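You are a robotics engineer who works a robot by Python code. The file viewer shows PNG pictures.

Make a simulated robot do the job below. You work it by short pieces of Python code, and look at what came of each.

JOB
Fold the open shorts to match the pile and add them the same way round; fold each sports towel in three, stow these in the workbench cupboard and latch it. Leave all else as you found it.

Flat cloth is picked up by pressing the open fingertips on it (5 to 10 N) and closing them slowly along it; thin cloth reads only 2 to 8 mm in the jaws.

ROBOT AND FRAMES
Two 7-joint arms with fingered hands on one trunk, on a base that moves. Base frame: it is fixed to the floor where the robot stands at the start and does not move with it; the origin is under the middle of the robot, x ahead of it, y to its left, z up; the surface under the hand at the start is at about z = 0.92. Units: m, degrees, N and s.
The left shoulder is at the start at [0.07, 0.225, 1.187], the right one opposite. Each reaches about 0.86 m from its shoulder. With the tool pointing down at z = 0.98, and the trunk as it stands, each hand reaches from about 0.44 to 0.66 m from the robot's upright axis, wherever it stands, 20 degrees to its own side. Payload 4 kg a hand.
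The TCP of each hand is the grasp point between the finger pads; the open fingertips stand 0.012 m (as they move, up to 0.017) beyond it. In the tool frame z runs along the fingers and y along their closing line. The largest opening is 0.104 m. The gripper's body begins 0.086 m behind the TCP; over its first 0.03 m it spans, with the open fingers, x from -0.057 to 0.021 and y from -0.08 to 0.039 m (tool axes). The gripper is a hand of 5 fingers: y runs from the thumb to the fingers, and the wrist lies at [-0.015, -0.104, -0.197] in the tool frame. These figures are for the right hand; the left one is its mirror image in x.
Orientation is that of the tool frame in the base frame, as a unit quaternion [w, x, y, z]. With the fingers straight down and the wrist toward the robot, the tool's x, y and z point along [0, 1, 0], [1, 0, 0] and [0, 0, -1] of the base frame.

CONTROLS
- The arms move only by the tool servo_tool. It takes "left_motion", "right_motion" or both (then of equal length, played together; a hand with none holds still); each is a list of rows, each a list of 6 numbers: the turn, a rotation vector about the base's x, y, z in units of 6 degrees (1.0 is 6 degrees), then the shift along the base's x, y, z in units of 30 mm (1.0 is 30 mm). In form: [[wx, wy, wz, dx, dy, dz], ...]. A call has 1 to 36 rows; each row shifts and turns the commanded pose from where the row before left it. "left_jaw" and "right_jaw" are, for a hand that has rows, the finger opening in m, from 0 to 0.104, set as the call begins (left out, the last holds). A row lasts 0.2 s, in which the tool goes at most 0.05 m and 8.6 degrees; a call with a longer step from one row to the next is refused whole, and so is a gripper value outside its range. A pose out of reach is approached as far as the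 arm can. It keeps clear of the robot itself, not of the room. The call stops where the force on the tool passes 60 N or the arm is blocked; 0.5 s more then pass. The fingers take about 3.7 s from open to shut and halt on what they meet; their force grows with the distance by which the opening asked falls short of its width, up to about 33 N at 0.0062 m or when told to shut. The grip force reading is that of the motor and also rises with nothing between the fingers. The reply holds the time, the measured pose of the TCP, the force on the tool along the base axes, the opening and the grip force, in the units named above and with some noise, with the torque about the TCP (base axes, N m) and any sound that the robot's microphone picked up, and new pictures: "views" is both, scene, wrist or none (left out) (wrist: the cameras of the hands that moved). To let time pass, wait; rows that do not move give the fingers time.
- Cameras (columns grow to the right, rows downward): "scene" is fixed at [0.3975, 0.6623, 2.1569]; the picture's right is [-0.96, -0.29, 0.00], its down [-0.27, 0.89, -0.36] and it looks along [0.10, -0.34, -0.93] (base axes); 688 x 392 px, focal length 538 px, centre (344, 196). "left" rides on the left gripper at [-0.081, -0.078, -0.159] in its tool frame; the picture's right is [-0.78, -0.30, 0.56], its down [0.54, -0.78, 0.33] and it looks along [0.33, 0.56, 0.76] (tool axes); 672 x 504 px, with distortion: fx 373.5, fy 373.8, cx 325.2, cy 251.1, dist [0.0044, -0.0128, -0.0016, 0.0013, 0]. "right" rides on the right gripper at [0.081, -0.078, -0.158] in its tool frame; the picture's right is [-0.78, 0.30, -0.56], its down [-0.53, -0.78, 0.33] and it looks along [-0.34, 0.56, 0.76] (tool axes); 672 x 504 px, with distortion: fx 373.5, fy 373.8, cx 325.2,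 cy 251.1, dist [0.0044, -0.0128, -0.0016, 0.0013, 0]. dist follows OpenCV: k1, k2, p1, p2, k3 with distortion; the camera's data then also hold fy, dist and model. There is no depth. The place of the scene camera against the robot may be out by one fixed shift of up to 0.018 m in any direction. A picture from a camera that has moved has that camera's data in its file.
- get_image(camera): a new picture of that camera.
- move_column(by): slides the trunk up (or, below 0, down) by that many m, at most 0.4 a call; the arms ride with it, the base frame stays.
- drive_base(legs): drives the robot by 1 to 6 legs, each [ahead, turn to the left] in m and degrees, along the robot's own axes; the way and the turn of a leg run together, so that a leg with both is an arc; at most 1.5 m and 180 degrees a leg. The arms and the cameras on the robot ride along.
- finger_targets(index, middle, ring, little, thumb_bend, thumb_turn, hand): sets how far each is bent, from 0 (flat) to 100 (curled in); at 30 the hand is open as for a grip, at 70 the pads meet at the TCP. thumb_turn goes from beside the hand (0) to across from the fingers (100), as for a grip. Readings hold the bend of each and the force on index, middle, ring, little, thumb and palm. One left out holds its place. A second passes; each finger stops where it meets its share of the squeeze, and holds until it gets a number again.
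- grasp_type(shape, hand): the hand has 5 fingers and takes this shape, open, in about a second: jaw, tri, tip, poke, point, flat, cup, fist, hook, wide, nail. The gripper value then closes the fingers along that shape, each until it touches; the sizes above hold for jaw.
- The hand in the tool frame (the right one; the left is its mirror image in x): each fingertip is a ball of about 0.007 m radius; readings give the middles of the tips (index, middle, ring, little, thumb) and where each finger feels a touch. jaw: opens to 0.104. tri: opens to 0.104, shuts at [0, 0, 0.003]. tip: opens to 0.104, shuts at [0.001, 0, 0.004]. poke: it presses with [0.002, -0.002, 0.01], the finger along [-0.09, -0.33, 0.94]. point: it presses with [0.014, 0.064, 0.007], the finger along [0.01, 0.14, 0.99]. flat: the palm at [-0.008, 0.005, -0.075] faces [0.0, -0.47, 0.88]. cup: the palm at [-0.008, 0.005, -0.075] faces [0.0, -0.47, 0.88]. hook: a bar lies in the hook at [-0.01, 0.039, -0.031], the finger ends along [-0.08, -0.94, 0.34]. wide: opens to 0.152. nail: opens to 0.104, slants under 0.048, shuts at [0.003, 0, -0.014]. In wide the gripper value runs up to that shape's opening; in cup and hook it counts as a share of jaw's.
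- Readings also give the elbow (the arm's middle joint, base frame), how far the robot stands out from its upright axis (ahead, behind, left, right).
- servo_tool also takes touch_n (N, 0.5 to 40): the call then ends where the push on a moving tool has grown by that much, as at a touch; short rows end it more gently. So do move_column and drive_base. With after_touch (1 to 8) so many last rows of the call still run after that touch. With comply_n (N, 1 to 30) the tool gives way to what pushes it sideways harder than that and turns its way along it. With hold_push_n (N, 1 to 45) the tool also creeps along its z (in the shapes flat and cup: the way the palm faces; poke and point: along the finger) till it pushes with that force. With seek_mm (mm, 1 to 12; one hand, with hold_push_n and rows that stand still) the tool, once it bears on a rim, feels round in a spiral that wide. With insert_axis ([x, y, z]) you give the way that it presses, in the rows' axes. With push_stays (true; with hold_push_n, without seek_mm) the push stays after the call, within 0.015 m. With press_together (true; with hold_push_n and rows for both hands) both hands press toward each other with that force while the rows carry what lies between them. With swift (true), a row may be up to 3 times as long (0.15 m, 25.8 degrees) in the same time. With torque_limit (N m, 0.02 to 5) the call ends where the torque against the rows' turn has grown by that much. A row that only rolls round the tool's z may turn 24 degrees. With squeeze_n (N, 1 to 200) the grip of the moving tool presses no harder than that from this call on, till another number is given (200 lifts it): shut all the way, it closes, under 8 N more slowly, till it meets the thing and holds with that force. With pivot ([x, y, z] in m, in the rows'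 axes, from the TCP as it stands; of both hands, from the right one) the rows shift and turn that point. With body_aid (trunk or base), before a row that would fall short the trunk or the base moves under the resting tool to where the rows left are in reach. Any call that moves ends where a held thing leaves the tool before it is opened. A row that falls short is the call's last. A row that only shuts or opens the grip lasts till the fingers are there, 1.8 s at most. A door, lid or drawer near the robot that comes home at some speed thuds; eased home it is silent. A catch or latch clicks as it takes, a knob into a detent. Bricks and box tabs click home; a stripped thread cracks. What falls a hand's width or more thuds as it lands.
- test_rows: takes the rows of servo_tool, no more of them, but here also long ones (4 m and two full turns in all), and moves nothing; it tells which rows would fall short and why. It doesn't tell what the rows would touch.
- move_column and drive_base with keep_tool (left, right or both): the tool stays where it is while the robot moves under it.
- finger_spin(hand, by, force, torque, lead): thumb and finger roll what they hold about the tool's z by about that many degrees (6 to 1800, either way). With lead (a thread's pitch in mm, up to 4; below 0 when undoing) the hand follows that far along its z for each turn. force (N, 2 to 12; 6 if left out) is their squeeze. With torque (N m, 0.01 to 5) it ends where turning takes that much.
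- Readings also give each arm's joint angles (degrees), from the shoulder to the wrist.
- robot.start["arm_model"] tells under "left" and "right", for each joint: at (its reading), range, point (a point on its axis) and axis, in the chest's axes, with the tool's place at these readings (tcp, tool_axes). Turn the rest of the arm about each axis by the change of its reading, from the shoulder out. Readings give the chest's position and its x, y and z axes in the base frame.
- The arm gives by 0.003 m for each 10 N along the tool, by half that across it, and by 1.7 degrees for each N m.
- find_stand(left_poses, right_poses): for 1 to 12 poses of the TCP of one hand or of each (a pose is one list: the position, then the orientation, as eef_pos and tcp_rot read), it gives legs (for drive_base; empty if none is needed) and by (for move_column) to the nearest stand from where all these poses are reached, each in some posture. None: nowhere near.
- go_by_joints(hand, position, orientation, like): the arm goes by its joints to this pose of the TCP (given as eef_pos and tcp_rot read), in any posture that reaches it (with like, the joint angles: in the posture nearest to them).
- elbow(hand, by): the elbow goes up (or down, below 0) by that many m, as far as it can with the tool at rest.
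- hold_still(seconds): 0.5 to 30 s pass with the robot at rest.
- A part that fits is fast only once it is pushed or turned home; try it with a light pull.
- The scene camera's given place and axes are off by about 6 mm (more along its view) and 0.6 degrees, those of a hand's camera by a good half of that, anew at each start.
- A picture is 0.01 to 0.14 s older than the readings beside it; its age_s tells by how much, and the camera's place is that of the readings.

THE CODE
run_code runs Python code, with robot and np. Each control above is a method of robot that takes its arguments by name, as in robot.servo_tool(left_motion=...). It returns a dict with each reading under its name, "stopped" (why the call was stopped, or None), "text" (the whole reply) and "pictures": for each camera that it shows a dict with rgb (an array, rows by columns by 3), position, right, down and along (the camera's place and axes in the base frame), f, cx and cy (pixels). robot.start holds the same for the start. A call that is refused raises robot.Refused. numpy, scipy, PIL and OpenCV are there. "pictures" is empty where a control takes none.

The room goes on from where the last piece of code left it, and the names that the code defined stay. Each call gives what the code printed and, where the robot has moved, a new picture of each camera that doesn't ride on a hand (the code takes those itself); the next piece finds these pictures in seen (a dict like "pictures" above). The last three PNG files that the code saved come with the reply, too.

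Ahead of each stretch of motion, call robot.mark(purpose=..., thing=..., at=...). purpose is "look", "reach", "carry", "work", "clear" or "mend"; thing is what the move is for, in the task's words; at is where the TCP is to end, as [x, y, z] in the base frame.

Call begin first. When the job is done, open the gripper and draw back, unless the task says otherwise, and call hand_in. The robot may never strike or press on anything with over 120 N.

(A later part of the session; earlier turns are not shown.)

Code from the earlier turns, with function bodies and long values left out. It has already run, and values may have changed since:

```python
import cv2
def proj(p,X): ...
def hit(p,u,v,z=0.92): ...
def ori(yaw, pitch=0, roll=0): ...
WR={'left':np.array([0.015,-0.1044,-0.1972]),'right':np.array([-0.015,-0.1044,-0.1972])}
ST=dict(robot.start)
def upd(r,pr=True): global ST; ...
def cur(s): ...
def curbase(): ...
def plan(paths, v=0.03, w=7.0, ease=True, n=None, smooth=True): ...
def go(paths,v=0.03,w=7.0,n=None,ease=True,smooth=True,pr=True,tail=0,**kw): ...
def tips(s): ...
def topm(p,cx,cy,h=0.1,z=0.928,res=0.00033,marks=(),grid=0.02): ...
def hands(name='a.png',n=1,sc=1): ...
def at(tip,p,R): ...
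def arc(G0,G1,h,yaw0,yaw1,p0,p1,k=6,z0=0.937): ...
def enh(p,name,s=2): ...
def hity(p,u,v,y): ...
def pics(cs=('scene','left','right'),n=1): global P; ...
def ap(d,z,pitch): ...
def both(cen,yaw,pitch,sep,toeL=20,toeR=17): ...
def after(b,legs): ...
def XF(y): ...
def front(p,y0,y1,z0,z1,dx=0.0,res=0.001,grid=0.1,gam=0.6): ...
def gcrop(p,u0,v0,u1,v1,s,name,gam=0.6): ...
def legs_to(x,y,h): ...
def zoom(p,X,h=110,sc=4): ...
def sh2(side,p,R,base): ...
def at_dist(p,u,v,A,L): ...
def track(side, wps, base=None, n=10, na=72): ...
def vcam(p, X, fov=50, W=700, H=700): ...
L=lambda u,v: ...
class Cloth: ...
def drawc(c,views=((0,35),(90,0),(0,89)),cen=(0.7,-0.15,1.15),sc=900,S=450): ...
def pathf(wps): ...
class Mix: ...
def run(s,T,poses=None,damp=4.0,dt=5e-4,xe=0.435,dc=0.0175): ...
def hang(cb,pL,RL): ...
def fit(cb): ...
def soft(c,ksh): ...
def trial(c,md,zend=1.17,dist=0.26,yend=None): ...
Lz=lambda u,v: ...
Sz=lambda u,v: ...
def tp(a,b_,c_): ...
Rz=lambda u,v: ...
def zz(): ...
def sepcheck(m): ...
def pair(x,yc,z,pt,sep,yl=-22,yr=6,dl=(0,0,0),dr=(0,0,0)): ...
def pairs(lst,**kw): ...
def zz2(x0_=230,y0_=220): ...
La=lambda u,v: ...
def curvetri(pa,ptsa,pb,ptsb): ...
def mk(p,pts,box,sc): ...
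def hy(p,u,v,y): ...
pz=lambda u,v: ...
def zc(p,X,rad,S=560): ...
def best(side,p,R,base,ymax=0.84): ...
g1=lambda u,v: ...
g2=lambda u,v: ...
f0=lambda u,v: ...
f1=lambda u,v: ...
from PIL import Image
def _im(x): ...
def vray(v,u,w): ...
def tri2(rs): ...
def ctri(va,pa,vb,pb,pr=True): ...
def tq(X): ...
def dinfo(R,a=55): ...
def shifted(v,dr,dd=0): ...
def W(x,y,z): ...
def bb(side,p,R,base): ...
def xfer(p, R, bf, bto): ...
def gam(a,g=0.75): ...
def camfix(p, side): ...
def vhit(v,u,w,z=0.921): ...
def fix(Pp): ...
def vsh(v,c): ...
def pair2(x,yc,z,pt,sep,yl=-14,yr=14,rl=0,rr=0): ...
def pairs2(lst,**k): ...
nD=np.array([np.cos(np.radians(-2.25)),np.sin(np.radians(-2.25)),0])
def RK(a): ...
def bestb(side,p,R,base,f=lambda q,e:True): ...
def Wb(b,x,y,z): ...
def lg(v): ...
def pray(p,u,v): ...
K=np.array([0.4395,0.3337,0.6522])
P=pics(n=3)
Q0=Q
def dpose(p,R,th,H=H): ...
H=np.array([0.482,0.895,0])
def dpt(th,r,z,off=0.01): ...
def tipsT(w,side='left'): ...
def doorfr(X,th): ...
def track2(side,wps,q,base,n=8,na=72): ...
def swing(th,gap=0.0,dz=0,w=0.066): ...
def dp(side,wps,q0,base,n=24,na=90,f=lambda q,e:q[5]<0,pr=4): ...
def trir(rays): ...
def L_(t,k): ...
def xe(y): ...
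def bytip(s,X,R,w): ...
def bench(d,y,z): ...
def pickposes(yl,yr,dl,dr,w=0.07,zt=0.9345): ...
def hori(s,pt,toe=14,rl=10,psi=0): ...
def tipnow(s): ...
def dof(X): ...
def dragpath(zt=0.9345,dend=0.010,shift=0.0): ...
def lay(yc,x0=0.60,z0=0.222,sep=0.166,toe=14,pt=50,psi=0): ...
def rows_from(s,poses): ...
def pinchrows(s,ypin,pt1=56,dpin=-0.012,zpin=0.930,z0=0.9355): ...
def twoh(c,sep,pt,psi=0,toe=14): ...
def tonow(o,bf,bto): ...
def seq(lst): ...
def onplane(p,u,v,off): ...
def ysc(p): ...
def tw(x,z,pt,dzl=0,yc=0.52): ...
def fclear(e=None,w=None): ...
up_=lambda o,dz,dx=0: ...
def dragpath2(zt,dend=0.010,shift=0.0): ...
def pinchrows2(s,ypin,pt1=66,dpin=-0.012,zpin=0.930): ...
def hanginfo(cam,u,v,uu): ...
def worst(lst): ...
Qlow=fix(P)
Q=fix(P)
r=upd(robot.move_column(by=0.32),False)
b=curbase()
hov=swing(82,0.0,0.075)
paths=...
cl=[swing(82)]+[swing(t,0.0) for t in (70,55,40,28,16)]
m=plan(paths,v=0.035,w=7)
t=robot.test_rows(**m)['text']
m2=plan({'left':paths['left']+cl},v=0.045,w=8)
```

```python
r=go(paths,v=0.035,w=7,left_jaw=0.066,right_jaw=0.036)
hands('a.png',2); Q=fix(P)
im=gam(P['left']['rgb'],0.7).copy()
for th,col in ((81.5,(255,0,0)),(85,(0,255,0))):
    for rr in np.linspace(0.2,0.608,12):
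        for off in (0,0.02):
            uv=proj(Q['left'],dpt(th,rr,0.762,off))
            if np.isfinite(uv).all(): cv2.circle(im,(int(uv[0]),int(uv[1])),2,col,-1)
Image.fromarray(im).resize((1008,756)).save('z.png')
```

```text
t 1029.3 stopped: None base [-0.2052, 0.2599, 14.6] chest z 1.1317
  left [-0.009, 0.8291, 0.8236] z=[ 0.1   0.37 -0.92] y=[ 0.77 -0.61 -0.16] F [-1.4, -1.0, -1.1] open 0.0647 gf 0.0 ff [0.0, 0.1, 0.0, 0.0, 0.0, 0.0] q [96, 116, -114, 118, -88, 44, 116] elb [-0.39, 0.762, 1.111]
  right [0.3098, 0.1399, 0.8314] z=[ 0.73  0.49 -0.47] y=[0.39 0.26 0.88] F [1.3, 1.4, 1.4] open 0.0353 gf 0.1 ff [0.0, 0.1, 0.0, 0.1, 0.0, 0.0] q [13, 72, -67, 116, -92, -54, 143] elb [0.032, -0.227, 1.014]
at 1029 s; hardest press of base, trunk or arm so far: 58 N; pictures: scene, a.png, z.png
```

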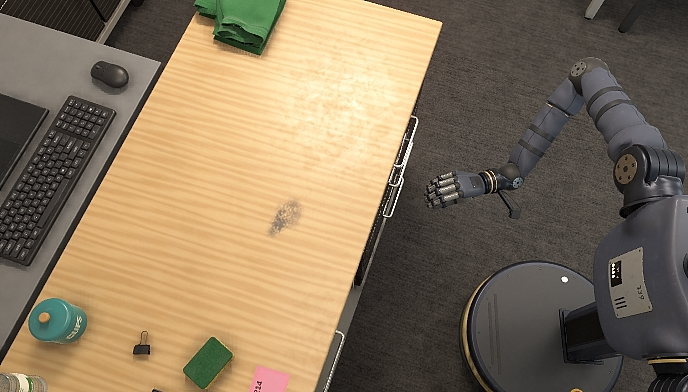

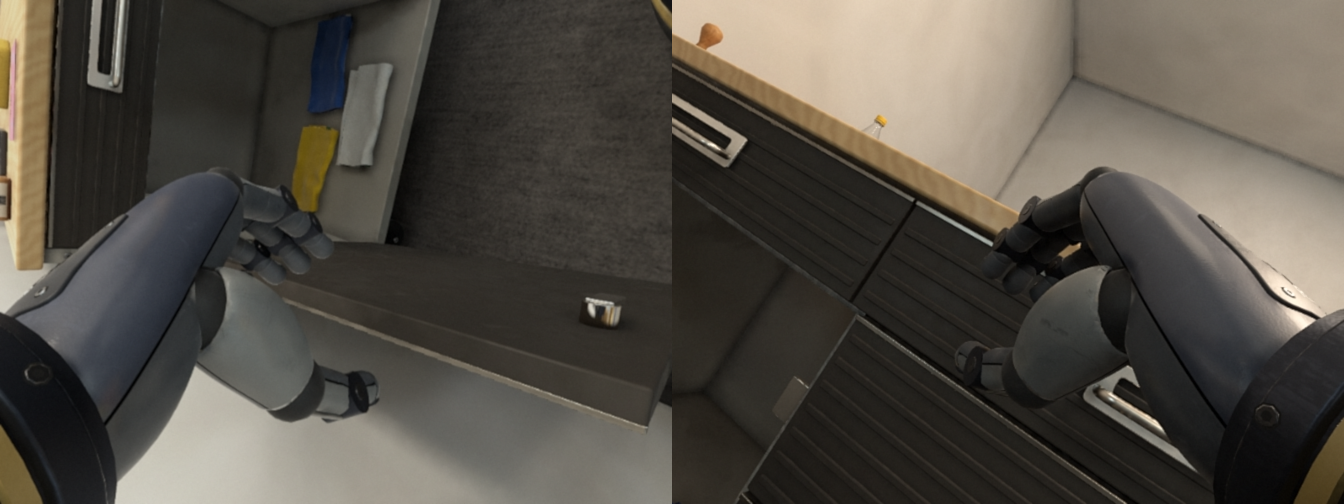

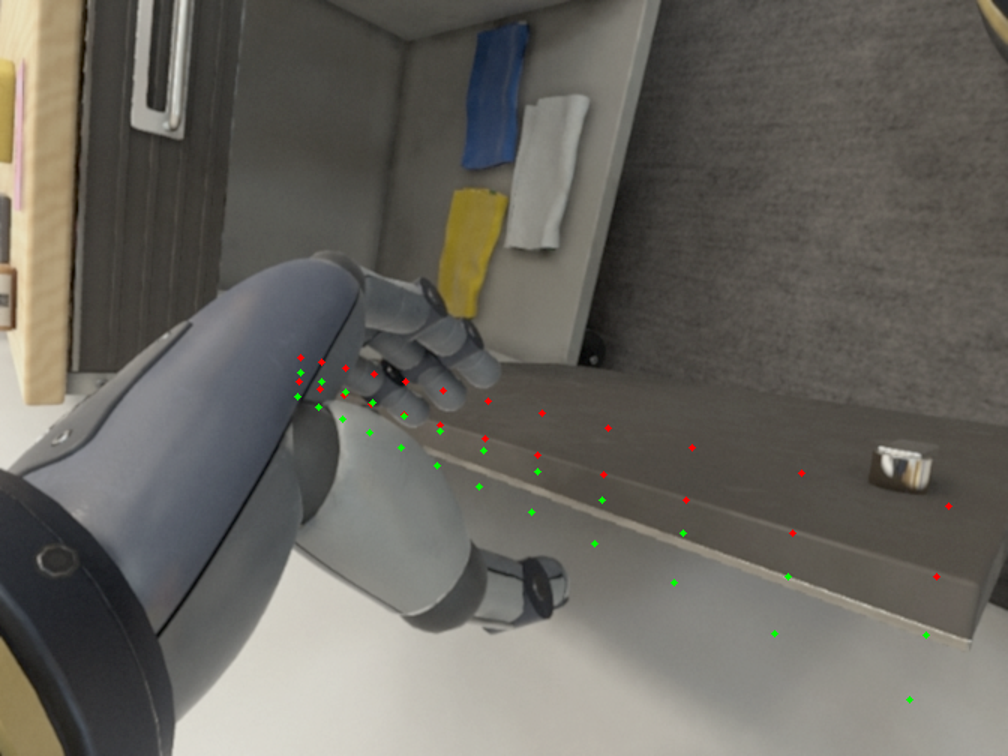

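```python
def fork(th,dz=0.0,w=0.04):
    u=(th-17)/(83.2-17); R=ori(-2.25-th+(-10+30*u),-3-7*u,8+10*u); p=dpt(th,0.48,0.742+dz,0.01)
    d=doorfr(p+tipsT(w)@R.T,th); k=(d[:3,1].min()+d[4,1])/2-0.01; n=np.radians(-2.25-th)
    return p-k*np.array([np.cos(n),np.sin(n),0]),R
for th,w in ((83.2,0.066),(78,0.042),(60,0.042),(40,0.042),(17,0.042)):
    p,R=fork(th,0,w); print(th,p.round(3),(p+R@WR['left']).round(3),doorfr(p+tipsT(w)@R.T,th)[:,1:].round(3).tolist())
ent=[fork(83.2,0.05,0.066),fork(83.2,0,0.066)]
cl=[fork(t) for t in (72,60,48,36,26,17)]
def wing(th,back=0.0,a=180): 
    p,R=dpose(K-nD*back,RK(a),th,H); return p,R
U=np.array([0,0,0.20])
rev=[fork(17,0.065),(np.array([0.33,0.43,0.83]),ori(-25,25,10)),(np.array([0.29,0.385,0.85]),ori(-45,45,45)),(wing(17,0.035)[0]+U,wing(17)[1])]
lat=[(wing(17)[0]+U,wing(17)[1]),(wing(8)[0]+U,wing(8)[1]),(wing(0)[0]+U,wing(0)[1]),(K+U,RK(135)),(K+U,RK(88))]
b=curbase()
x=dp('left',[cur('left')]+ent+cl+rev+lat,ST['left_joint angles'],b,f=lambda q,e:True,n=51,pr=3)
m=plan({'left':ent+cl+rev+lat},n=36,ease=False); print(robot.test_rows(**m)['text'][:400])
```

```text
83.2 [0.005 0.842 0.742] [-0.07   0.883  0.949] [[0.052, -0.032], [0.047, -0.027], [0.043, -0.018], [0.043, -0.001], [-0.023, -0.016]]
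78 [0.011 0.799 0.742] [-0.064  0.84   0.949] [[0.041, -0.03], [0.036, -0.025], [0.033, -0.016], [0.033, 0.0], [-0.013, -0.018]]
60 [0.063 0.66  0.742] [-0.014  0.699  0.948] [[0.04, -0.029], [0.038, -0.025], [0.036, -0.017], [0.037, -0.001], [-0.016, -0.019]]
40 [0.167 0.532 0.742] [0.086 0.57  0.947] [[0.038, -0.028], [0.038, -0.024], [0.039, -0.017], [0.042, -0.002], [-0.018, -0.02]]
17 [0.334 0.438 0.742] [0.246 0.472 0.945] [[0.038, -0.026], [0.04, -0.024], [0.043, -0.018], [0.048, -0.003], [-0.018, -0.021]]
    ([0.0, 0.84, 0.79], 40, [50, 103, -84, 104, -51, 40, 71], [-0.32, 0.8, 1.17])
    ([0.0, 0.84, 0.74], 45, [2, 101, -50, 99, -30, 29, 52], [-0.27, 0.81, 1.18])
    ([0.02, 0.75, 0.74], 29, [-32, 113, -26, 115, 14, 9, 24], [-0.2, 0.81, 1.22])
    ([0.06, 0.66, 0.74], 19, [-20, 82, -15, 125, 64, -34, -32], [-0.27, 0.81, 1.08])
    ([0.12, 0.58, 0.74], 17, [0, 53, -23, 127, 46, -64, -22], [-0.24, 0.75, 0.93])
    ([0.19, 0.51, 0.74], 25, [13, 33, -31, 119, 34, -76, -15], [-0.16, 0.68, 0.86])
    ([0.26, 0.47, 0.74], 37, [23, 20, -36, 106, 27, -78, -10], [-0.09, 0.63, 0.85])
    ([0.33, 0.44, 0.74], 34, [32, 11, -38, 91, 24, -74, -7], [-0.03, 0.59, 0.86])
    ([0.33, 0.44, 0.81], 32, [37, 12, -38, 96, 27, -83, -4], [-0.01, 0.6, 0.88])
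    ([0.33, 0.43, 0.83], 33, [23, 21, -36, 111, 22, -55, 0], [-0.09, 0.63, 0.85])
    ([0.29, 0.39, 0.85], 30, [23, 37, -52, 114, 31, -13, -35], [-0.13, 0.7, 0.88])
    ([0.24, 0.38, 0.85], 32, [40, 50, -81, 112, 30, 16, -70], [-0.11, 0.76, 0.96])
    ([0.28, 0.37, 0.85], 38, [53, 45, -93, 106, 47, 19, -82], [-0.06, 0.76, 0.98])
    ([0.36, 0.35, 0.85], 49, [45, 31, -77, 95, 53, 9, -92], [-0.03, 0.7, 0.93])
    ([0.44, 0.33, 0.85], 40, [41, 17, -65, 80, 35, 3, -81], [-0.0, 0.63, 0.9])
    ([0.44, 0.33, 0.85], 33, [37, 10, -66, 65, 45, 38, -59], [-0.01, 0.59, 0.88])
    ([0.44, 0.33, 0.85], 20, [35, -3, -66, 49, 62, 65, -34], [0.0, 0.51, 0.87])
every row is in reach
left fingertips at the last pose, as now bent (base frame): [[0.443, 0.329, 0.892], [0.444, 0.346, 0.892], [0.441, 0.362, 0.892], [0.43, 0.378, 0.89], [0.442, 0.332, 0.811]]
at 1029 s; hardest press of base, trunk or arm so far: 58 N; pictures: scene
```

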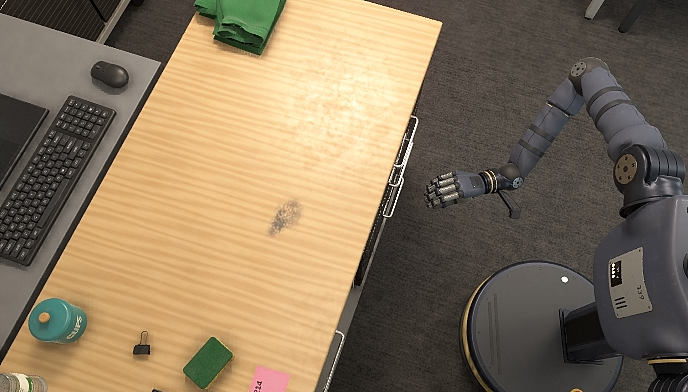

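```python
r=go({'left':ent},v=0.016,w=7)
print(ST['left_finger forces'],ST['left_contact_force'])
if not r['stopped'] and max(ST['left_finger forces'])<3:
    robot.mark(purpose='work',thing='cupboard door',at=fork(17)[0].round(3).tolist())
    r=go({'left':cl},v=0.019,w=7,left_jaw=0.04)
hands('a.png',2); Q=fix(P)
Image.fromarray(gam(topm(Q['scene'],0.35,0.45,0.2,0.762,0.0004),0.8)).save('t.png')
```

```text
t 1032.1 stopped: None base [-0.2052, 0.2599, 14.6] chest z 1.1292
  left [0.0044, 0.8421, 0.7423] z=[ 0.2   0.28 -0.94] y=[ 0.46 -0.87 -0.16] F [-2.7, 0.7, -0.1] open 0.0647 gf 0.0 ff [0.0, 0.0, 0.0, 0.0, 0.1, 0.0] q [95, 101, -127, 100, -60, 42, 72] elb [-0.321, 0.801, 1.114]
  right [0.31, 0.1402, 0.8314] z=[ 0.74  0.49 -0.47] y=[0.39 0.26 0.88] F [2.0, 1.9, 1.8] open 0.0353 gf 0.0 ff [0.1, 0.0, 0.0, 0.0, 0.0, 0.1] q [13, 72, -67, 117, -92, -54, 143] elb [0.032, -0.227, 1.013]
[0.0, 0.0, 0.0, 0.0, 0.1, 0.0] [-2.7, 0.7, -0.1]
t 1039.1 stopped: None base [-0.2052, 0.2599, 14.6] chest z 1.1301
  left [0.3349, 0.4376, 0.7412] z=[ 0.02  0.15 -0.99] y=[ 0.87 -0.49 -0.06] F [-2.2, 0.6, 0.9] open 0.0409 gf 0.0 ff [0.0, 0.0, 0.0, 0.1, 0.0, 0.0] q [31, 10, -37, 91, -156, 75, 172] elb [-0.028, 0.589, 0.859]
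  right [0.3103, 0.1399, 0.831] z=[ 0.74  0.49 -0.47] y=[0.39 0.26 0.88] F [2.9, 1.8, 1.4] open 0.0353 gf 0.0 ff [0.0, 0.0, 0.2, 0.1, 0.1, 0.0] q [13, 72, -67, 116, -92, -54, 143] elb [0.032, -0.227, 1.014]
at 1039 s; hardest press of base, trunk or arm so far: 58 N; pictures: scene, a.png, t.png
```

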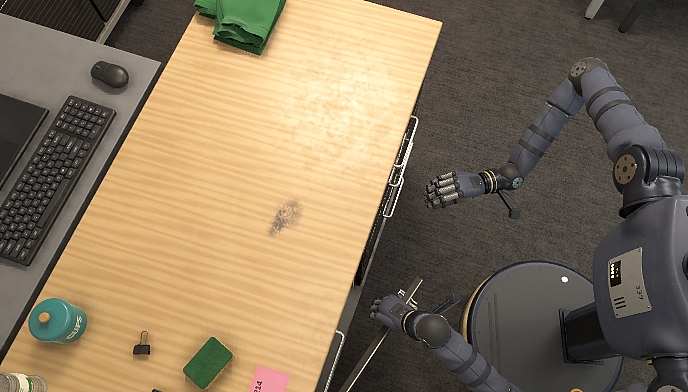

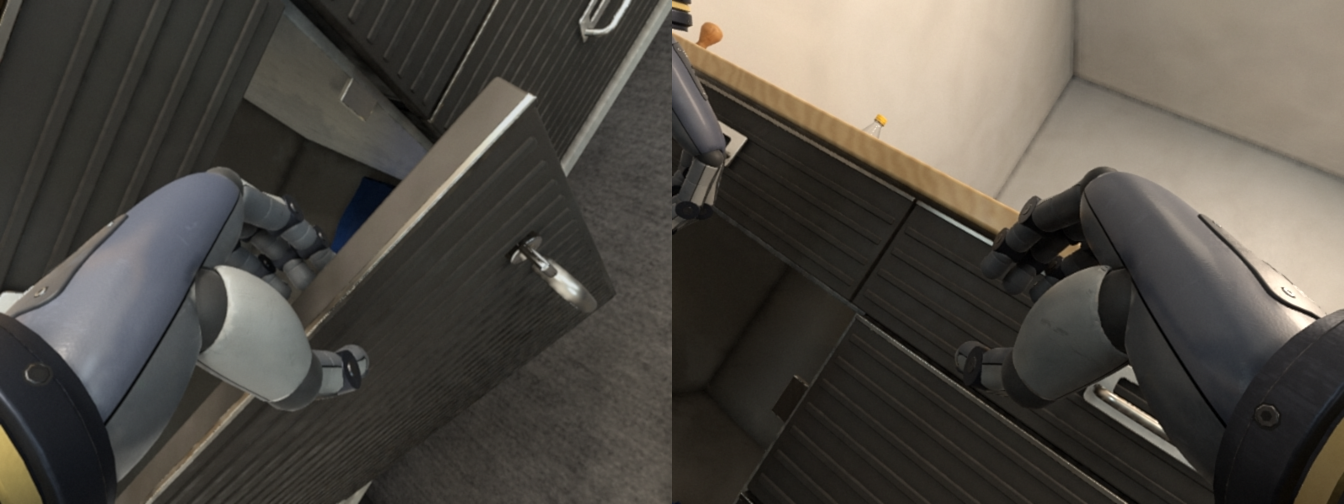

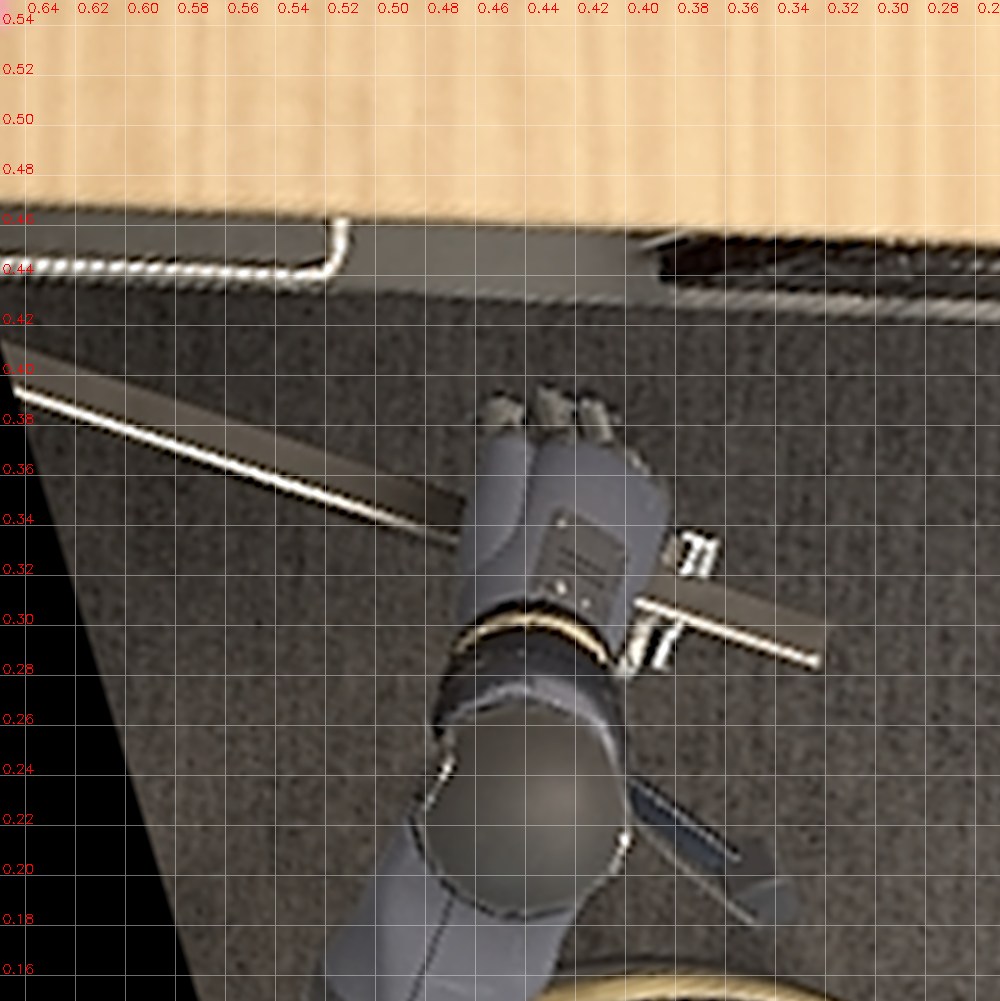

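```python
TH=16.8
b=curbase(); U=np.array([0,0,0.19])
pre=(wing(TH,0.035)[0]+U,wing(TH)[1])
lat=[(wing(TH)[0]+U,wing(TH)[1]),(wing(8)[0]+U,wing(8)[1]),(wing(0)[0]+U,wing(0)[1]),(K+U,RK(135)),(K+U,RK(85))]
p0,R0c=cur('left')
C={'b':[(p0+[0,0,0.065],R0c),(np.array([0.32,0.425,0.83]),ori(-45,20,15)),(np.array([0.285,0.39,0.845]),ori(-70,25,50)),pre],
   'd':[(p0+[0,0,0.065],R0c),(np.array([0.32,0.425,0.83]),ori(-65,0,25)),(np.array([0.285,0.39,0.845]),ori(-95,0,55)),pre],
   'a':[(p0+[0,0,0.065],R0c),(np.array([0.32,0.425,0.83]),ori(-30,25,10)),(np.array([0.285,0.39,0.845]),ori(-45,45,45)),pre]}
for k,w in C.items():
    m=plan({'left':w},v=0.03,w=7); print(k,len(m['left_motion']),robot.test_rows(**m)['text'][:260].split('\n')[0])
    m2=plan({'left':w+lat},n=36,ease=False); print('   ',robot.test_rows(**m2)['text'][:260].split('\n')[0])
    dp('left',[cur('left')]+w+lat,ST['left_joint angles'],b,f=lambda q,e:True,n=27,pr=3)
```

```text
b 22 every row is in reach
    left hand would fall short: row 30 (row 30: the arm would meet the robot's body; short by 0.0 m and 7.0 degrees; another posture of the arm reaches the last pose; with body_aid the robot looks for a place from which the rows are in reach)
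    ([0.33, 0.44, 0.81], 5, [33, 4, -29, 96, -159, 87, 167], [-0.01, 0.56, 0.86])
    ([0.32, 0.43, 0.83], 24, [23, 17, -28, 108, -138, 63, 148], [-0.08, 0.62, 0.84])
    ([0.28, 0.39, 0.84], 30, [36, 42, -60, 114, -123, 23, 121], [-0.09, 0.73, 0.93])
    ([0.25, 0.38, 0.84], 32, [50, 49, -93, 110, -132, -21, 93], [-0.08, 0.77, 0.98])
    ([0.28, 0.37, 0.84], 30, [52, 44, -93, 105, -134, -20, 97], [-0.06, 0.75, 0.97])
    ([0.36, 0.35, 0.84], 35, [44, 31, -78, 93, -129, -10, 90], [-0.03, 0.69, 0.92])
    ([0.44, 0.33, 0.84], 38, [43, 18, -69, 79, -126, -6, 82], [0.0, 0.63, 0.9])
    ([0.44, 0.33, 0.84], 34, [41, 11, -74, 63, -126, -43, 118], [0.01, 0.59, 0.89])
    ([0.44, 0.33, 0.84], 19, [36, -4, -69, 45, -114, -69, 149], [0.01, 0.5, 0.87])
d 22 every row is in reach
    left hand would fall short: row 30 (row 30: the arm would meet the robot's body; short by 0.0 m and 4.0 degrees; another posture of the arm reaches the last pose; with body_aid the robot looks for a place from which the rows are in reach)
    ([0.33, 0.44, 0.81], 5, [33, 4, -29, 96, -159, 87, 167], [-0.01, 0.56, 0.86])
    ([0.32, 0.43, 0.83], 22, [32, 14, -33, 105, -142, 79, 136], [-0.03, 0.61, 0.87])
    ([0.28, 0.39, 0.84], 28, [15, 15, -25, 116, -130, 64, 87], [-0.12, 0.59, 0.82])
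    ([0.25, 0.38, 0.84], 34, [-2, 17, -18, 110, -86, 49, 17], [-0.21, 0.58, 0.81])
    ([0.28, 0.37, 0.84], 39, [13, 30, -40, 105, -67, 29, 9], [-0.16, 0.67, 0.85])
    ([0.36, 0.35, 0.84], 50, [32, 27, -60, 93, -41, 8, -9], [-0.06, 0.67, 0.88])
    ([0.44, 0.33, 0.84], 39, [39, 16, -61, 79, -13, 4, -36], [-0.01, 0.62, 0.88])
    ([0.44, 0.33, 0.84], 28, [30, 5, -51, 63, 20, 35, -45], [-0.03, 0.55, 0.85])
    ([0.44, 0.33, 0.84], 15, [30, -8, -51, 45, 46, 62, -26], [-0.01, 0.48, 0.85])
a 22 every row is in reach
    every row is in reach
    ([0.33, 0.44, 0.81], 5, [33, 4, -29, 96, -159, 87, 167], [-0.01, 0.56, 0.86])
    ([0.32, 0.43, 0.83], 12, [16, 11, -23, 112, -152, 60, 160], [-0.1, 0.57, 0.82])
    ([0.28, 0.39, 0.84], 29, [13, 31, -40, 115, -126, 19, 114], [-0.16, 0.67, 0.85])
    ([0.25, 0.38, 0.84], 32, [49, 49, -93, 110, -132, -21, 93], [-0.08, 0.77, 0.98])
    ([0.28, 0.37, 0.84], 30, [52, 44, -93, 105, -134, -20, 97], [-0.06, 0.75, 0.97])
    ([0.36, 0.35, 0.84], 35, [44, 31, -78, 93, -129, -10, 90], [-0.03, 0.69, 0.92])
    ([0.44, 0.33, 0.84], 38, [43, 18, -69, 79, -126, -6, 82], [0.0, 0.63, 0.9])
    ([0.44, 0.33, 0.84], 34, [41, 11, -74, 63, -126, -43, 118], [0.01, 0.59, 0.89])
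    ([0.44, 0.33, 0.84], 19, [36, -4, -69, 45, -114, -69, 149], [0.01, 0.5, 0.87])
at 1039 s; hardest press of base, trunk or arm so far: 58 N; pictures: scene
```

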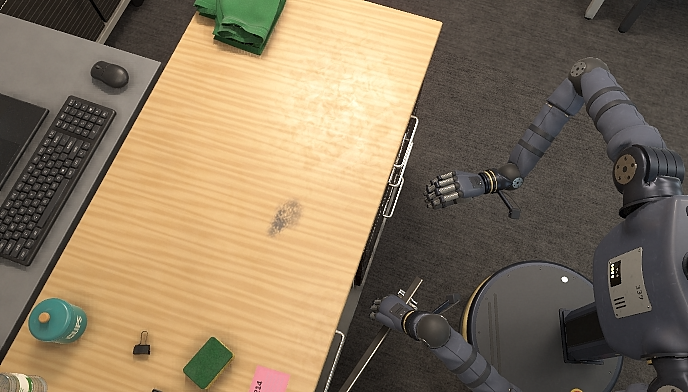

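```python
U=np.array([0,0,0.205]); pre=(wing(TH,0.035)[0]+U,wing(TH)[1])
w=C['a'][:2]+[(np.array([0.285,0.39,0.852]),ori(-45,45,45)),pre]
m=plan({'left':w},v=0.03,w=7); t=robot.test_rows(**m)['text']; print(t[:60])
if 'every row' in t:
    robot.mark(purpose='reach',thing='cupboard latch',at=wing(TH)[0].round(3).tolist())
    r=go({'left':w},v=0.03,w=7)
    pics(('scene',),3); Q=fix(P)
    Image.fromarray(gam(topm(Q['scene'],0.35,0.45,0.2,0.762,0.0004),0.8)).save('t.png')
    print(doorfr(tips('left'),TH).round(3))
```

```text
every row is in reach
left fingertips at the last pose, as n
t 1043.9 stopped: None base [-0.2052, 0.2599, 14.6] chest z 1.1304
  left [0.2454, 0.3817, 0.8582] z=[ 0.94 -0.33 -0.  ] y=[-0.33 -0.94  0.01] F [-1.1, -0.7, -5.4] open 0.0409 gf 0.0 ff [0.0, 0.0, 0.0, 0.0, 0.0, 0.1] q [46, 50, -88, 113, -139, -17, 100] elb [-0.094, 0.771, 0.974]
  right [0.3102, 0.1399, 0.831] z=[ 0.73  0.49 -0.47] y=[0.39 0.26 0.88] F [2.4, 1.8, 1.6] open 0.0353 gf 0.1 ff [0.0, 0.0, 0.0, 0.1, 0.0, 0.0] q [13, 72, -67, 116, -92, -54, 143] elb [0.032, -0.227, 1.014]
[[ 0.59  -0.052  0.09 ]
 [ 0.59  -0.052  0.107]
 [ 0.589 -0.056  0.124]
 [ 0.592 -0.068  0.14 ]
 [ 0.534 -0.053  0.096]]
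at 1044 s; hardest press of base, trunk or arm so far: 58 N; pictures: scene, t.png
```

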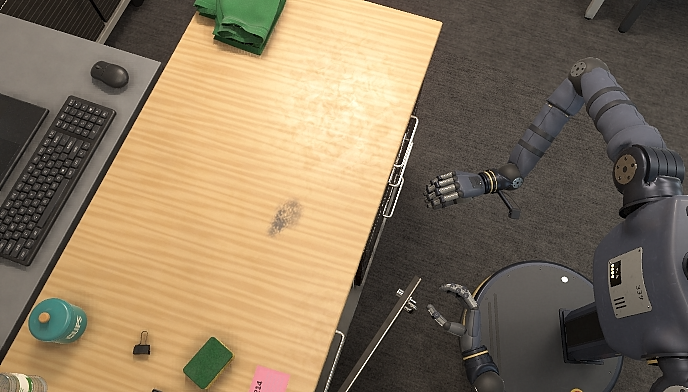

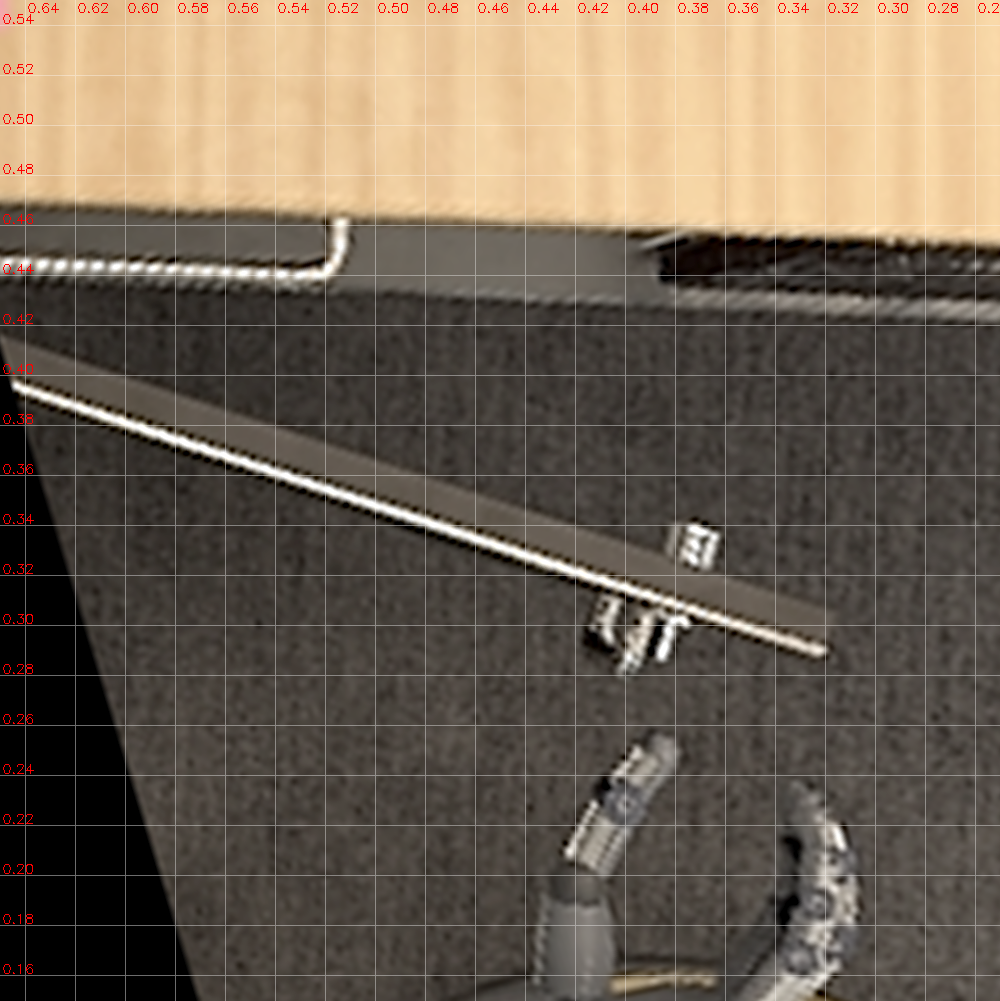

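```python
TH=16.4
r=upd(robot.move_column(by=-0.205))
hands('a.png',3); Q=fix(P)
Kn=wing(TH)[0]; print(Kn)
# reference view of the wing from before opening, and the same view now
Va=zc(Q0['left'],K,0.04,500); Vb=zc(Q['left'],Kn,0.04,500)
Image.fromarray(np.hstack([gam(Va['rgb'],0.7),gam(Vb['rgb'],0.7)])).save('z.png')
print(Q0['left']['position'],Q['left']['position'])
```

```text
t 1047.0 stopped: None base [-0.2052, 0.2599, 14.6] chest z 0.924
  left [0.245, 0.3815, 0.6537] z=[ 0.94 -0.33 -0.  ] y=[-0.33 -0.94  0.01] F [-1.5, 0.1, -3.9] open 0.0409 gf 0.0 ff [0.0, 0.1, 0.1, 0.0, 0.0, 0.0] q [46, 50, -87, 113, -140, -17, 101] elb [-0.096, 0.771, 0.767]
  right [0.3099, 0.1396, 0.6269] z=[ 0.74  0.49 -0.47] y=[0.39 0.26 0.88] F [1.5, -2.9, 1.8] open 0.0353 gf 0.1 ff [0.0, 0.0, 0.1, 0.0, 0.0, 0.1] q [13, 72, -68, 117, -92, -54, 143] elb [0.032, -0.228, 0.809]
[0.2827509  0.36853658 0.6522    ]
[0.28368296 0.42202467 0.57371205] [0.12143161 0.51206298 0.57539024]
at 1047 s; hardest press of base, trunk or arm so far: 58 N; pictures: scene, a.png, z.png
```

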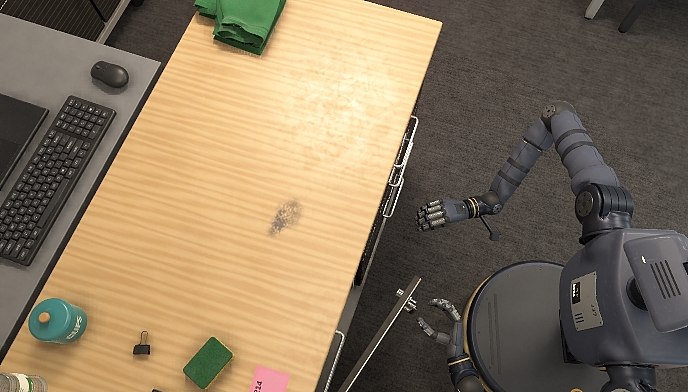

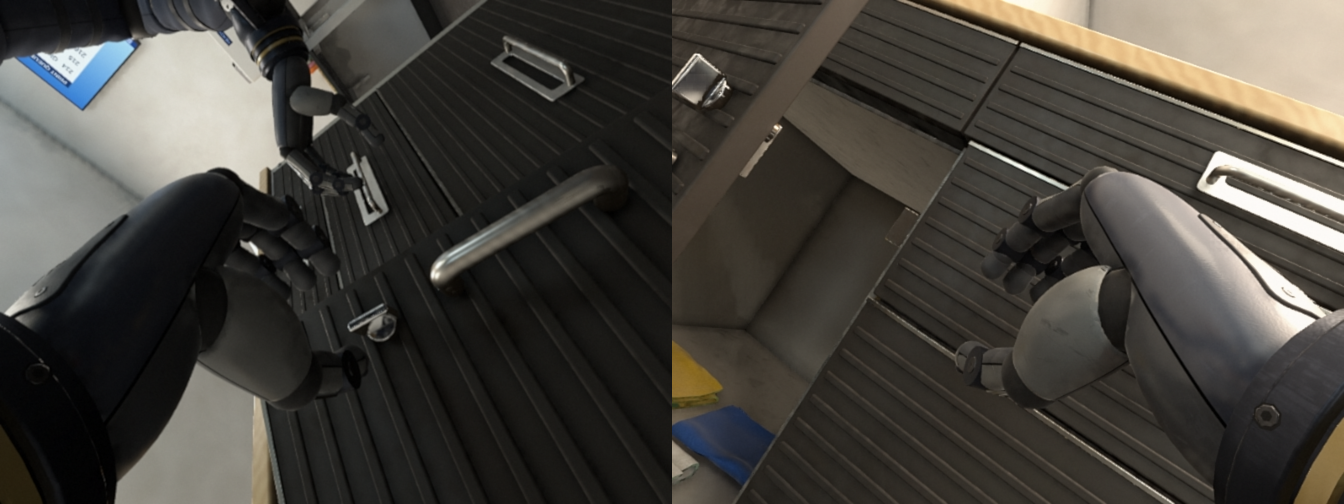

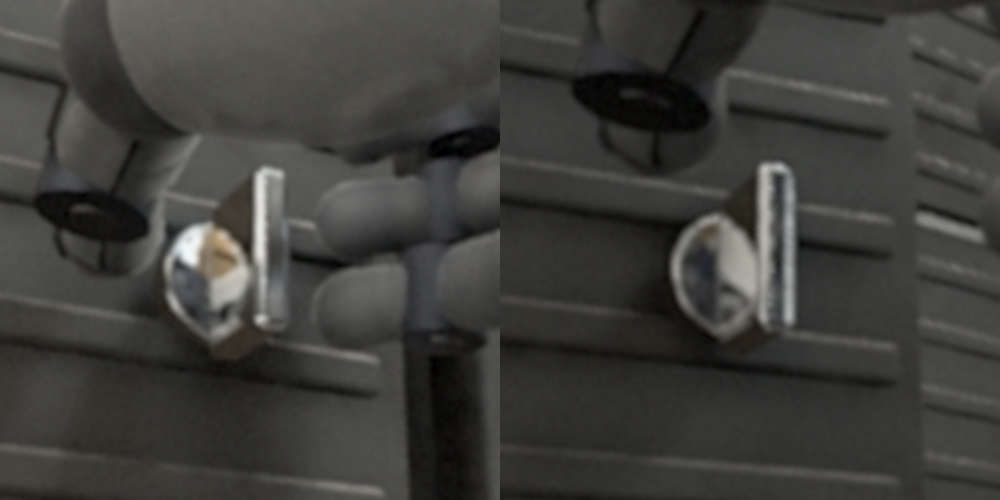

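```python
Vr=zc(Q['right'],Kn,0.05,500); im=gam(Vr['rgb'],0.7).copy()
n_=dpose(K+nD,np.eye(3),TH)[0]-Kn
for d_,col in ((-0.0055,(255,0,0)),(0.0,(0,255,0)),(0.0205,(0,0,255))):
    for dz in (-0.0145,0.0145):
        uv=proj(Vr,Kn+n_*d_+[0,0,dz]); cv2.circle(im,(int(uv[0]),int(uv[1])),3,col,-1)
Image.fromarray(im).save('z.png')
lat=[wing(TH),wing(8),wing(0),(K,RK(135)),(K,RK(85))]
print(robot.test_rows(**plan({'left':lat},n=36,ease=False))['text'][:300].split('\n')[0])
```

```text
every row is in reach
at 1047 s; hardest press of base, trunk or arm so far: 58 N; pictures: scene, z.png
```

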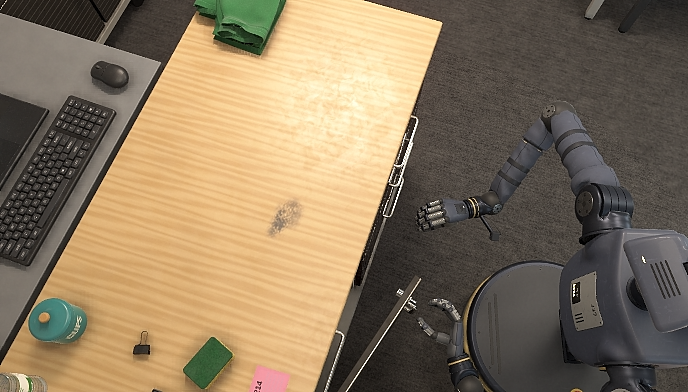

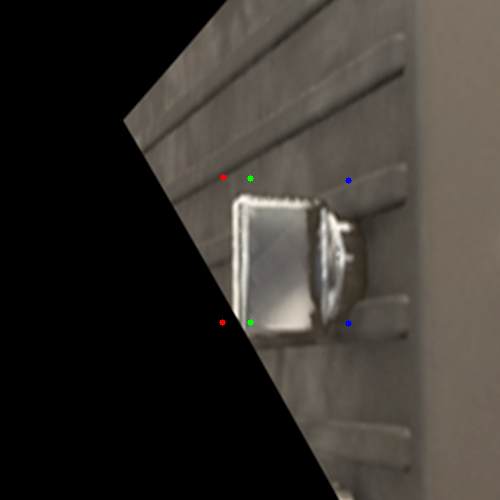

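```python
pw=Kn+n_*0.0012+[0,0,-0.0005]
r=go({'left':[(pw,wing(TH)[1])]},n=5,left_jaw=0.026)
pics(('left',),2); Qx=fix(P)
r=upd(robot.servo_tool(left_motion=[[0]*6]*5,left_jaw=0.0))
print(ST['left_fingertips'])
hands('a.png',2); Q=fix(P)
Image.fromarray(np.hstack([gam(zc(Qx['left'],pw,0.05,450)['rgb'],0.7),gam(zc(Q['left'],pw,0.05,450)['rgb'],0.7),gam(zc(Q['right'],pw,0.05,450)['rgb'],0.7)])).save('z.png')
```

```text
t 1048.4 stopped: None base [-0.2052, 0.2599, 14.6] chest z 0.924
  left [0.2844, 0.3686, 0.6508] z=[ 0.95 -0.32 -0.  ] y=[-0.32 -0.95 -0.  ] F [-3.1, 0.6, -3.6] open 0.0244 gf 0.0 ff [0.0, 0.1, 0.0, 0.1, 0.0, 0.0] q [50, 44, -88, 106, -139, -16, 103] elb [-0.062, 0.754, 0.763]
  right [0.3098, 0.14, 0.6262] z=[ 0.73  0.49 -0.47] y=[0.39 0.26 0.88] F [1.4, -2.8, 1.7] open 0.0353 gf 0.1 ff [0.1, 0.0, 0.1, 0.1, 0.1, 0.0] q [13, 72, -68, 117, -92, -54, 143] elb [0.032, -0.227, 0.809]
t 1050.2 stopped: None base [-0.2052, 0.2599, 14.6] chest z 0.9241
  left [0.284, 0.368, 0.6515] z=[ 0.95 -0.32 -0.  ] y=[-0.32 -0.95 -0.  ] F [-2.0, 0.0, -2.5] open 0.0 gf 32.6 ff [20.6, 10.5, 0.0, 0.1, 30.6, 0.0] q [50, 44, -88, 106, -139, -16, 103] elb [-0.062, 0.754, 0.763]
  right [0.3097, 0.14, 0.6262] z=[ 0.74  0.49 -0.47] y=[0.39 0.26 0.88] F [1.5, -2.8, 1.8] open 0.0353 gf 0.1 ff [0.1, 0.0, 0.1, 0.1, 0.1, 0.0] q [13, 72, -68, 117, -92, -54, 143] elb [0.032, -0.227, 0.809]
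[[-0.0074, 0.01, 0.0043], [0.0092, 0.0095, 0.0037], [0.0278, 0.0022, 0.0002], [0.0431, 0.0034, -0.0114], [-0.001, -0.0051, 0.0024]]
at 1050 s; hardest press of base, trunk or arm so far: 58 N; pictures: scene, a.png, z.png
```

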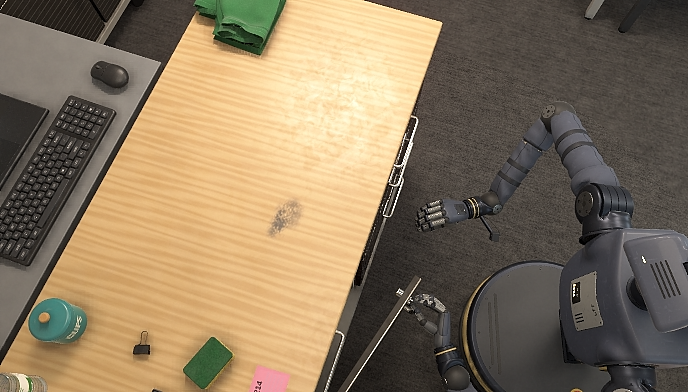

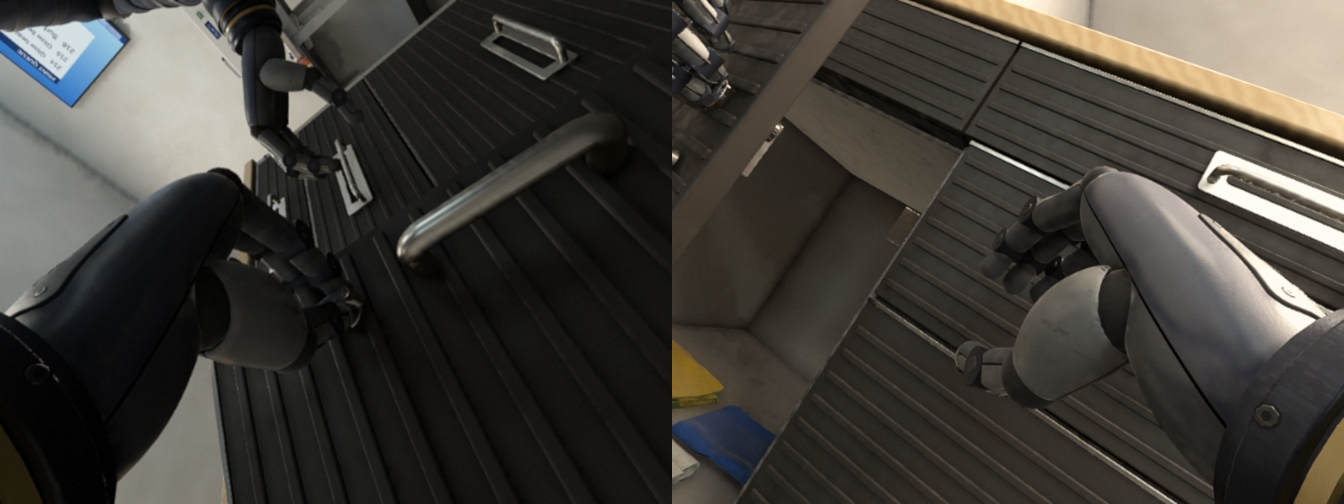

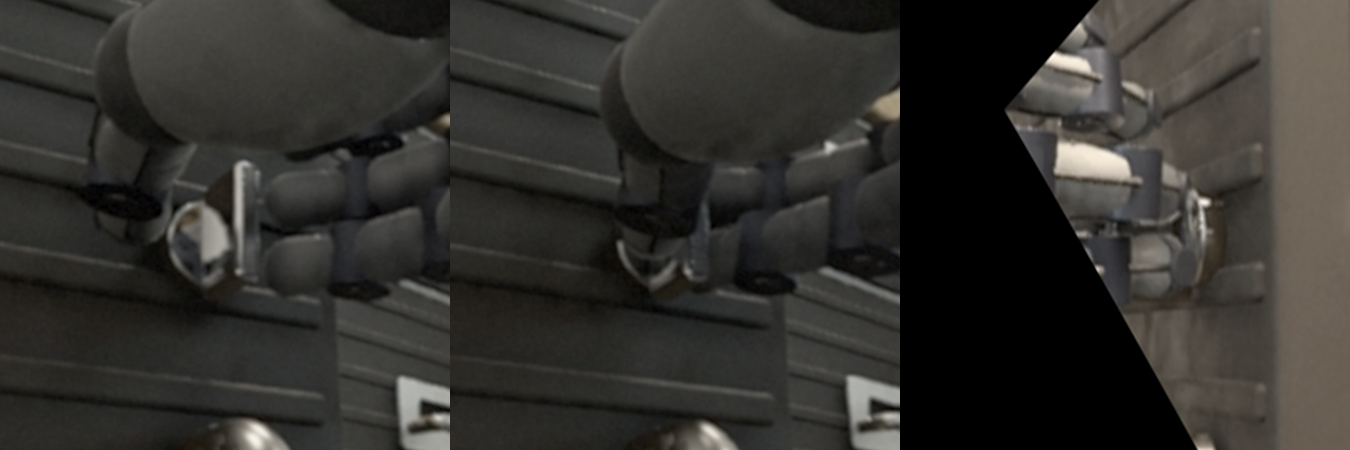

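```python
print(cur('left'))
for t in (16.4,12,8,4,2,0): print(t, wing(t)[0])
hands('a.png')
```

```text
(array([0.284 , 0.368 , 0.6515]), array([[ 3.95135988e-03, -3.24985352e-01,  9.45710795e-01],
       [-2.09366083e-03, -9.45718794e-01, -3.24979353e-01],
       [ 9.99990002e-01, -6.95887266e-04, -4.41728440e-03]]))
16.4 [0.2827509  0.36853658 0.6522    ]
12 [0.32372789 0.354802   0.6522    ]
8 [0.36179575 0.34507739 0.6522    ]
4 [0.40044922 0.33803195 0.6522    ]
2 [0.4199368  0.33552516 0.6522    ]
0 [0.4395 0.3337 0.6522]
at 1050 s; hardest press of base, trunk or arm so far: 58 N; pictures: a.png
```

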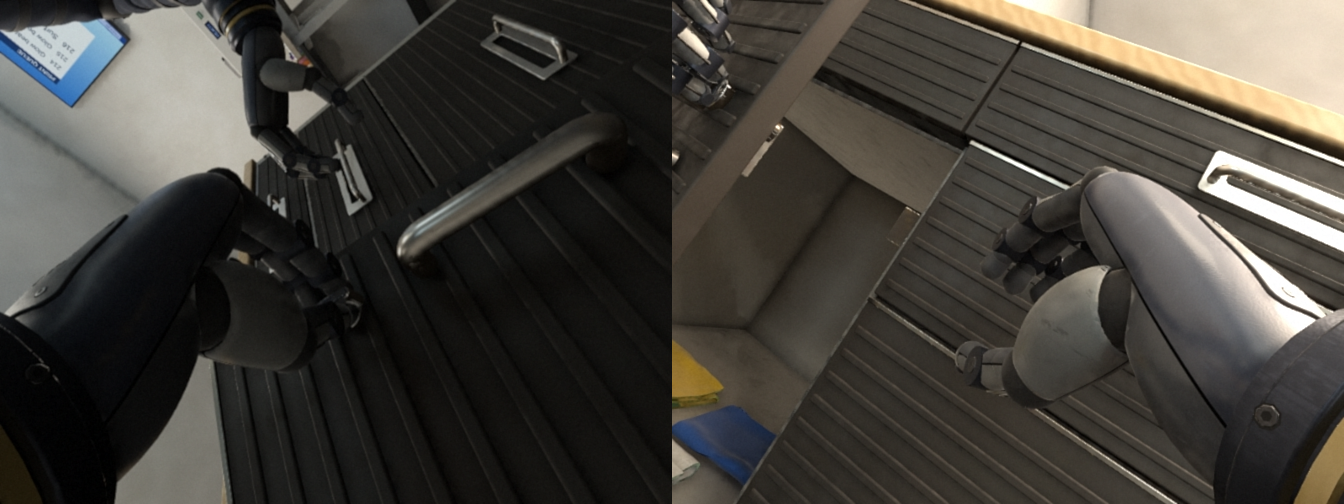

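```python
path={'left':[wing(t) for t in (12,8,4,2)]}
t=robot.test_rows(**plan(path,v=0.012))['text']; print(t[:300])
if 'every row' in t:
    robot.mark(purpose='work',thing='cupboard door',at=wing(0)[0].round(3).tolist())
    r=go(path,v=0.012,comply_n=8); print(r['stopped']); print(r['text'][:900])
hands('a.png')
```

```text
every row is in reach
left fingertips at the last pose, as now bent (base frame): [[0.425, 0.326, 0.644], [0.424, 0.326, 0.66], [0.42, 0.334, 0.679], [0.408, 0.334, 0.694], [0.423, 0.341, 0.65]]
t 1053.5 stopped: None base [-0.2052, 0.2599, 14.6] chest z 0.924
  left [0.4208, 0.3357, 0.6515] z=[ 1.   -0.07  0.  ] y=[-0.07 -1.    0.  ] F [-1.1, 0.7, -4.5] open 0.0 gf 33.1 ff [19.3, 10.3, 0.0, 0.0, 30.3, 0.0] q [42, 21, -67, 85, -133, -3, 89] elb [-0.01, 0.648, 0.694]
  right [0.3099, 0.1401, 0.626] z=[ 0.73  0.49 -0.47] y=[0.39 0.26 0.88] F [1.3, -2.5, 1.6] open 0.0353 gf 0.1 ff [0.0, 0.0, 0.0, 0.1, 0.0, 0.1] q [13, 72, -68, 117, -92, -54, 143] elb [0.032, -0.227, 0.809]
None
time: 1053.5
left_eef_pos: [0.4208, 0.3357, 0.6515]
left_tcp_rot: [0.028, 0.706, -0.025, 0.707]
left_contact_force: [-1.1, 0.7, -4.5]
left_ft_torque: [-0.76, -0.74, 0.2]
left_opening: 0.0
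left_finger_force: 33.1
left_shape: jaw
left_bend: [67.0, 68.0, 71.0, 71.0, 72.0, 100.0]
left_finger forces: [19.3, 10.3, 0.0, 0.0, 30.3, 0.0]
left_fingertips: [[-0.0066, 0.0091, 0.005], [0.0092, 0.0095, 0.0037], [0.0275, 0.0013, 0.0001], [0.0431, 0.0034, -0.0114], [-0.001, -0.0051, 0.0024]]
left_touch: [[-0.0067, 0.0053, 0.0054], [0.0098, 0.0051, 0.0038], -, -, [-0.0004, -0.0003, 0.0016]]
left_joint angles: [41.8, 20.7, -67.3, 84.9, -133.4, -3.0, 89.4]
left_elbow: [-0.01, 0.648, 0.694]
right_eef_pos: [0.3099, 0.1401, 0.626]
right_tcp_rot: [0.243, 0.404, 0.756, 0.454]
right_contact_force: [1.3, -2.5, 1.6]
right_ft_torque: [0.28, 0.24, 0.52]
right_opening: 0.0353
right_finger_force: 0.1
right_shape: jaw
at 1054 s; hardest press of base, trunk or arm so far: 58 N; pictures: scene, a.png
```

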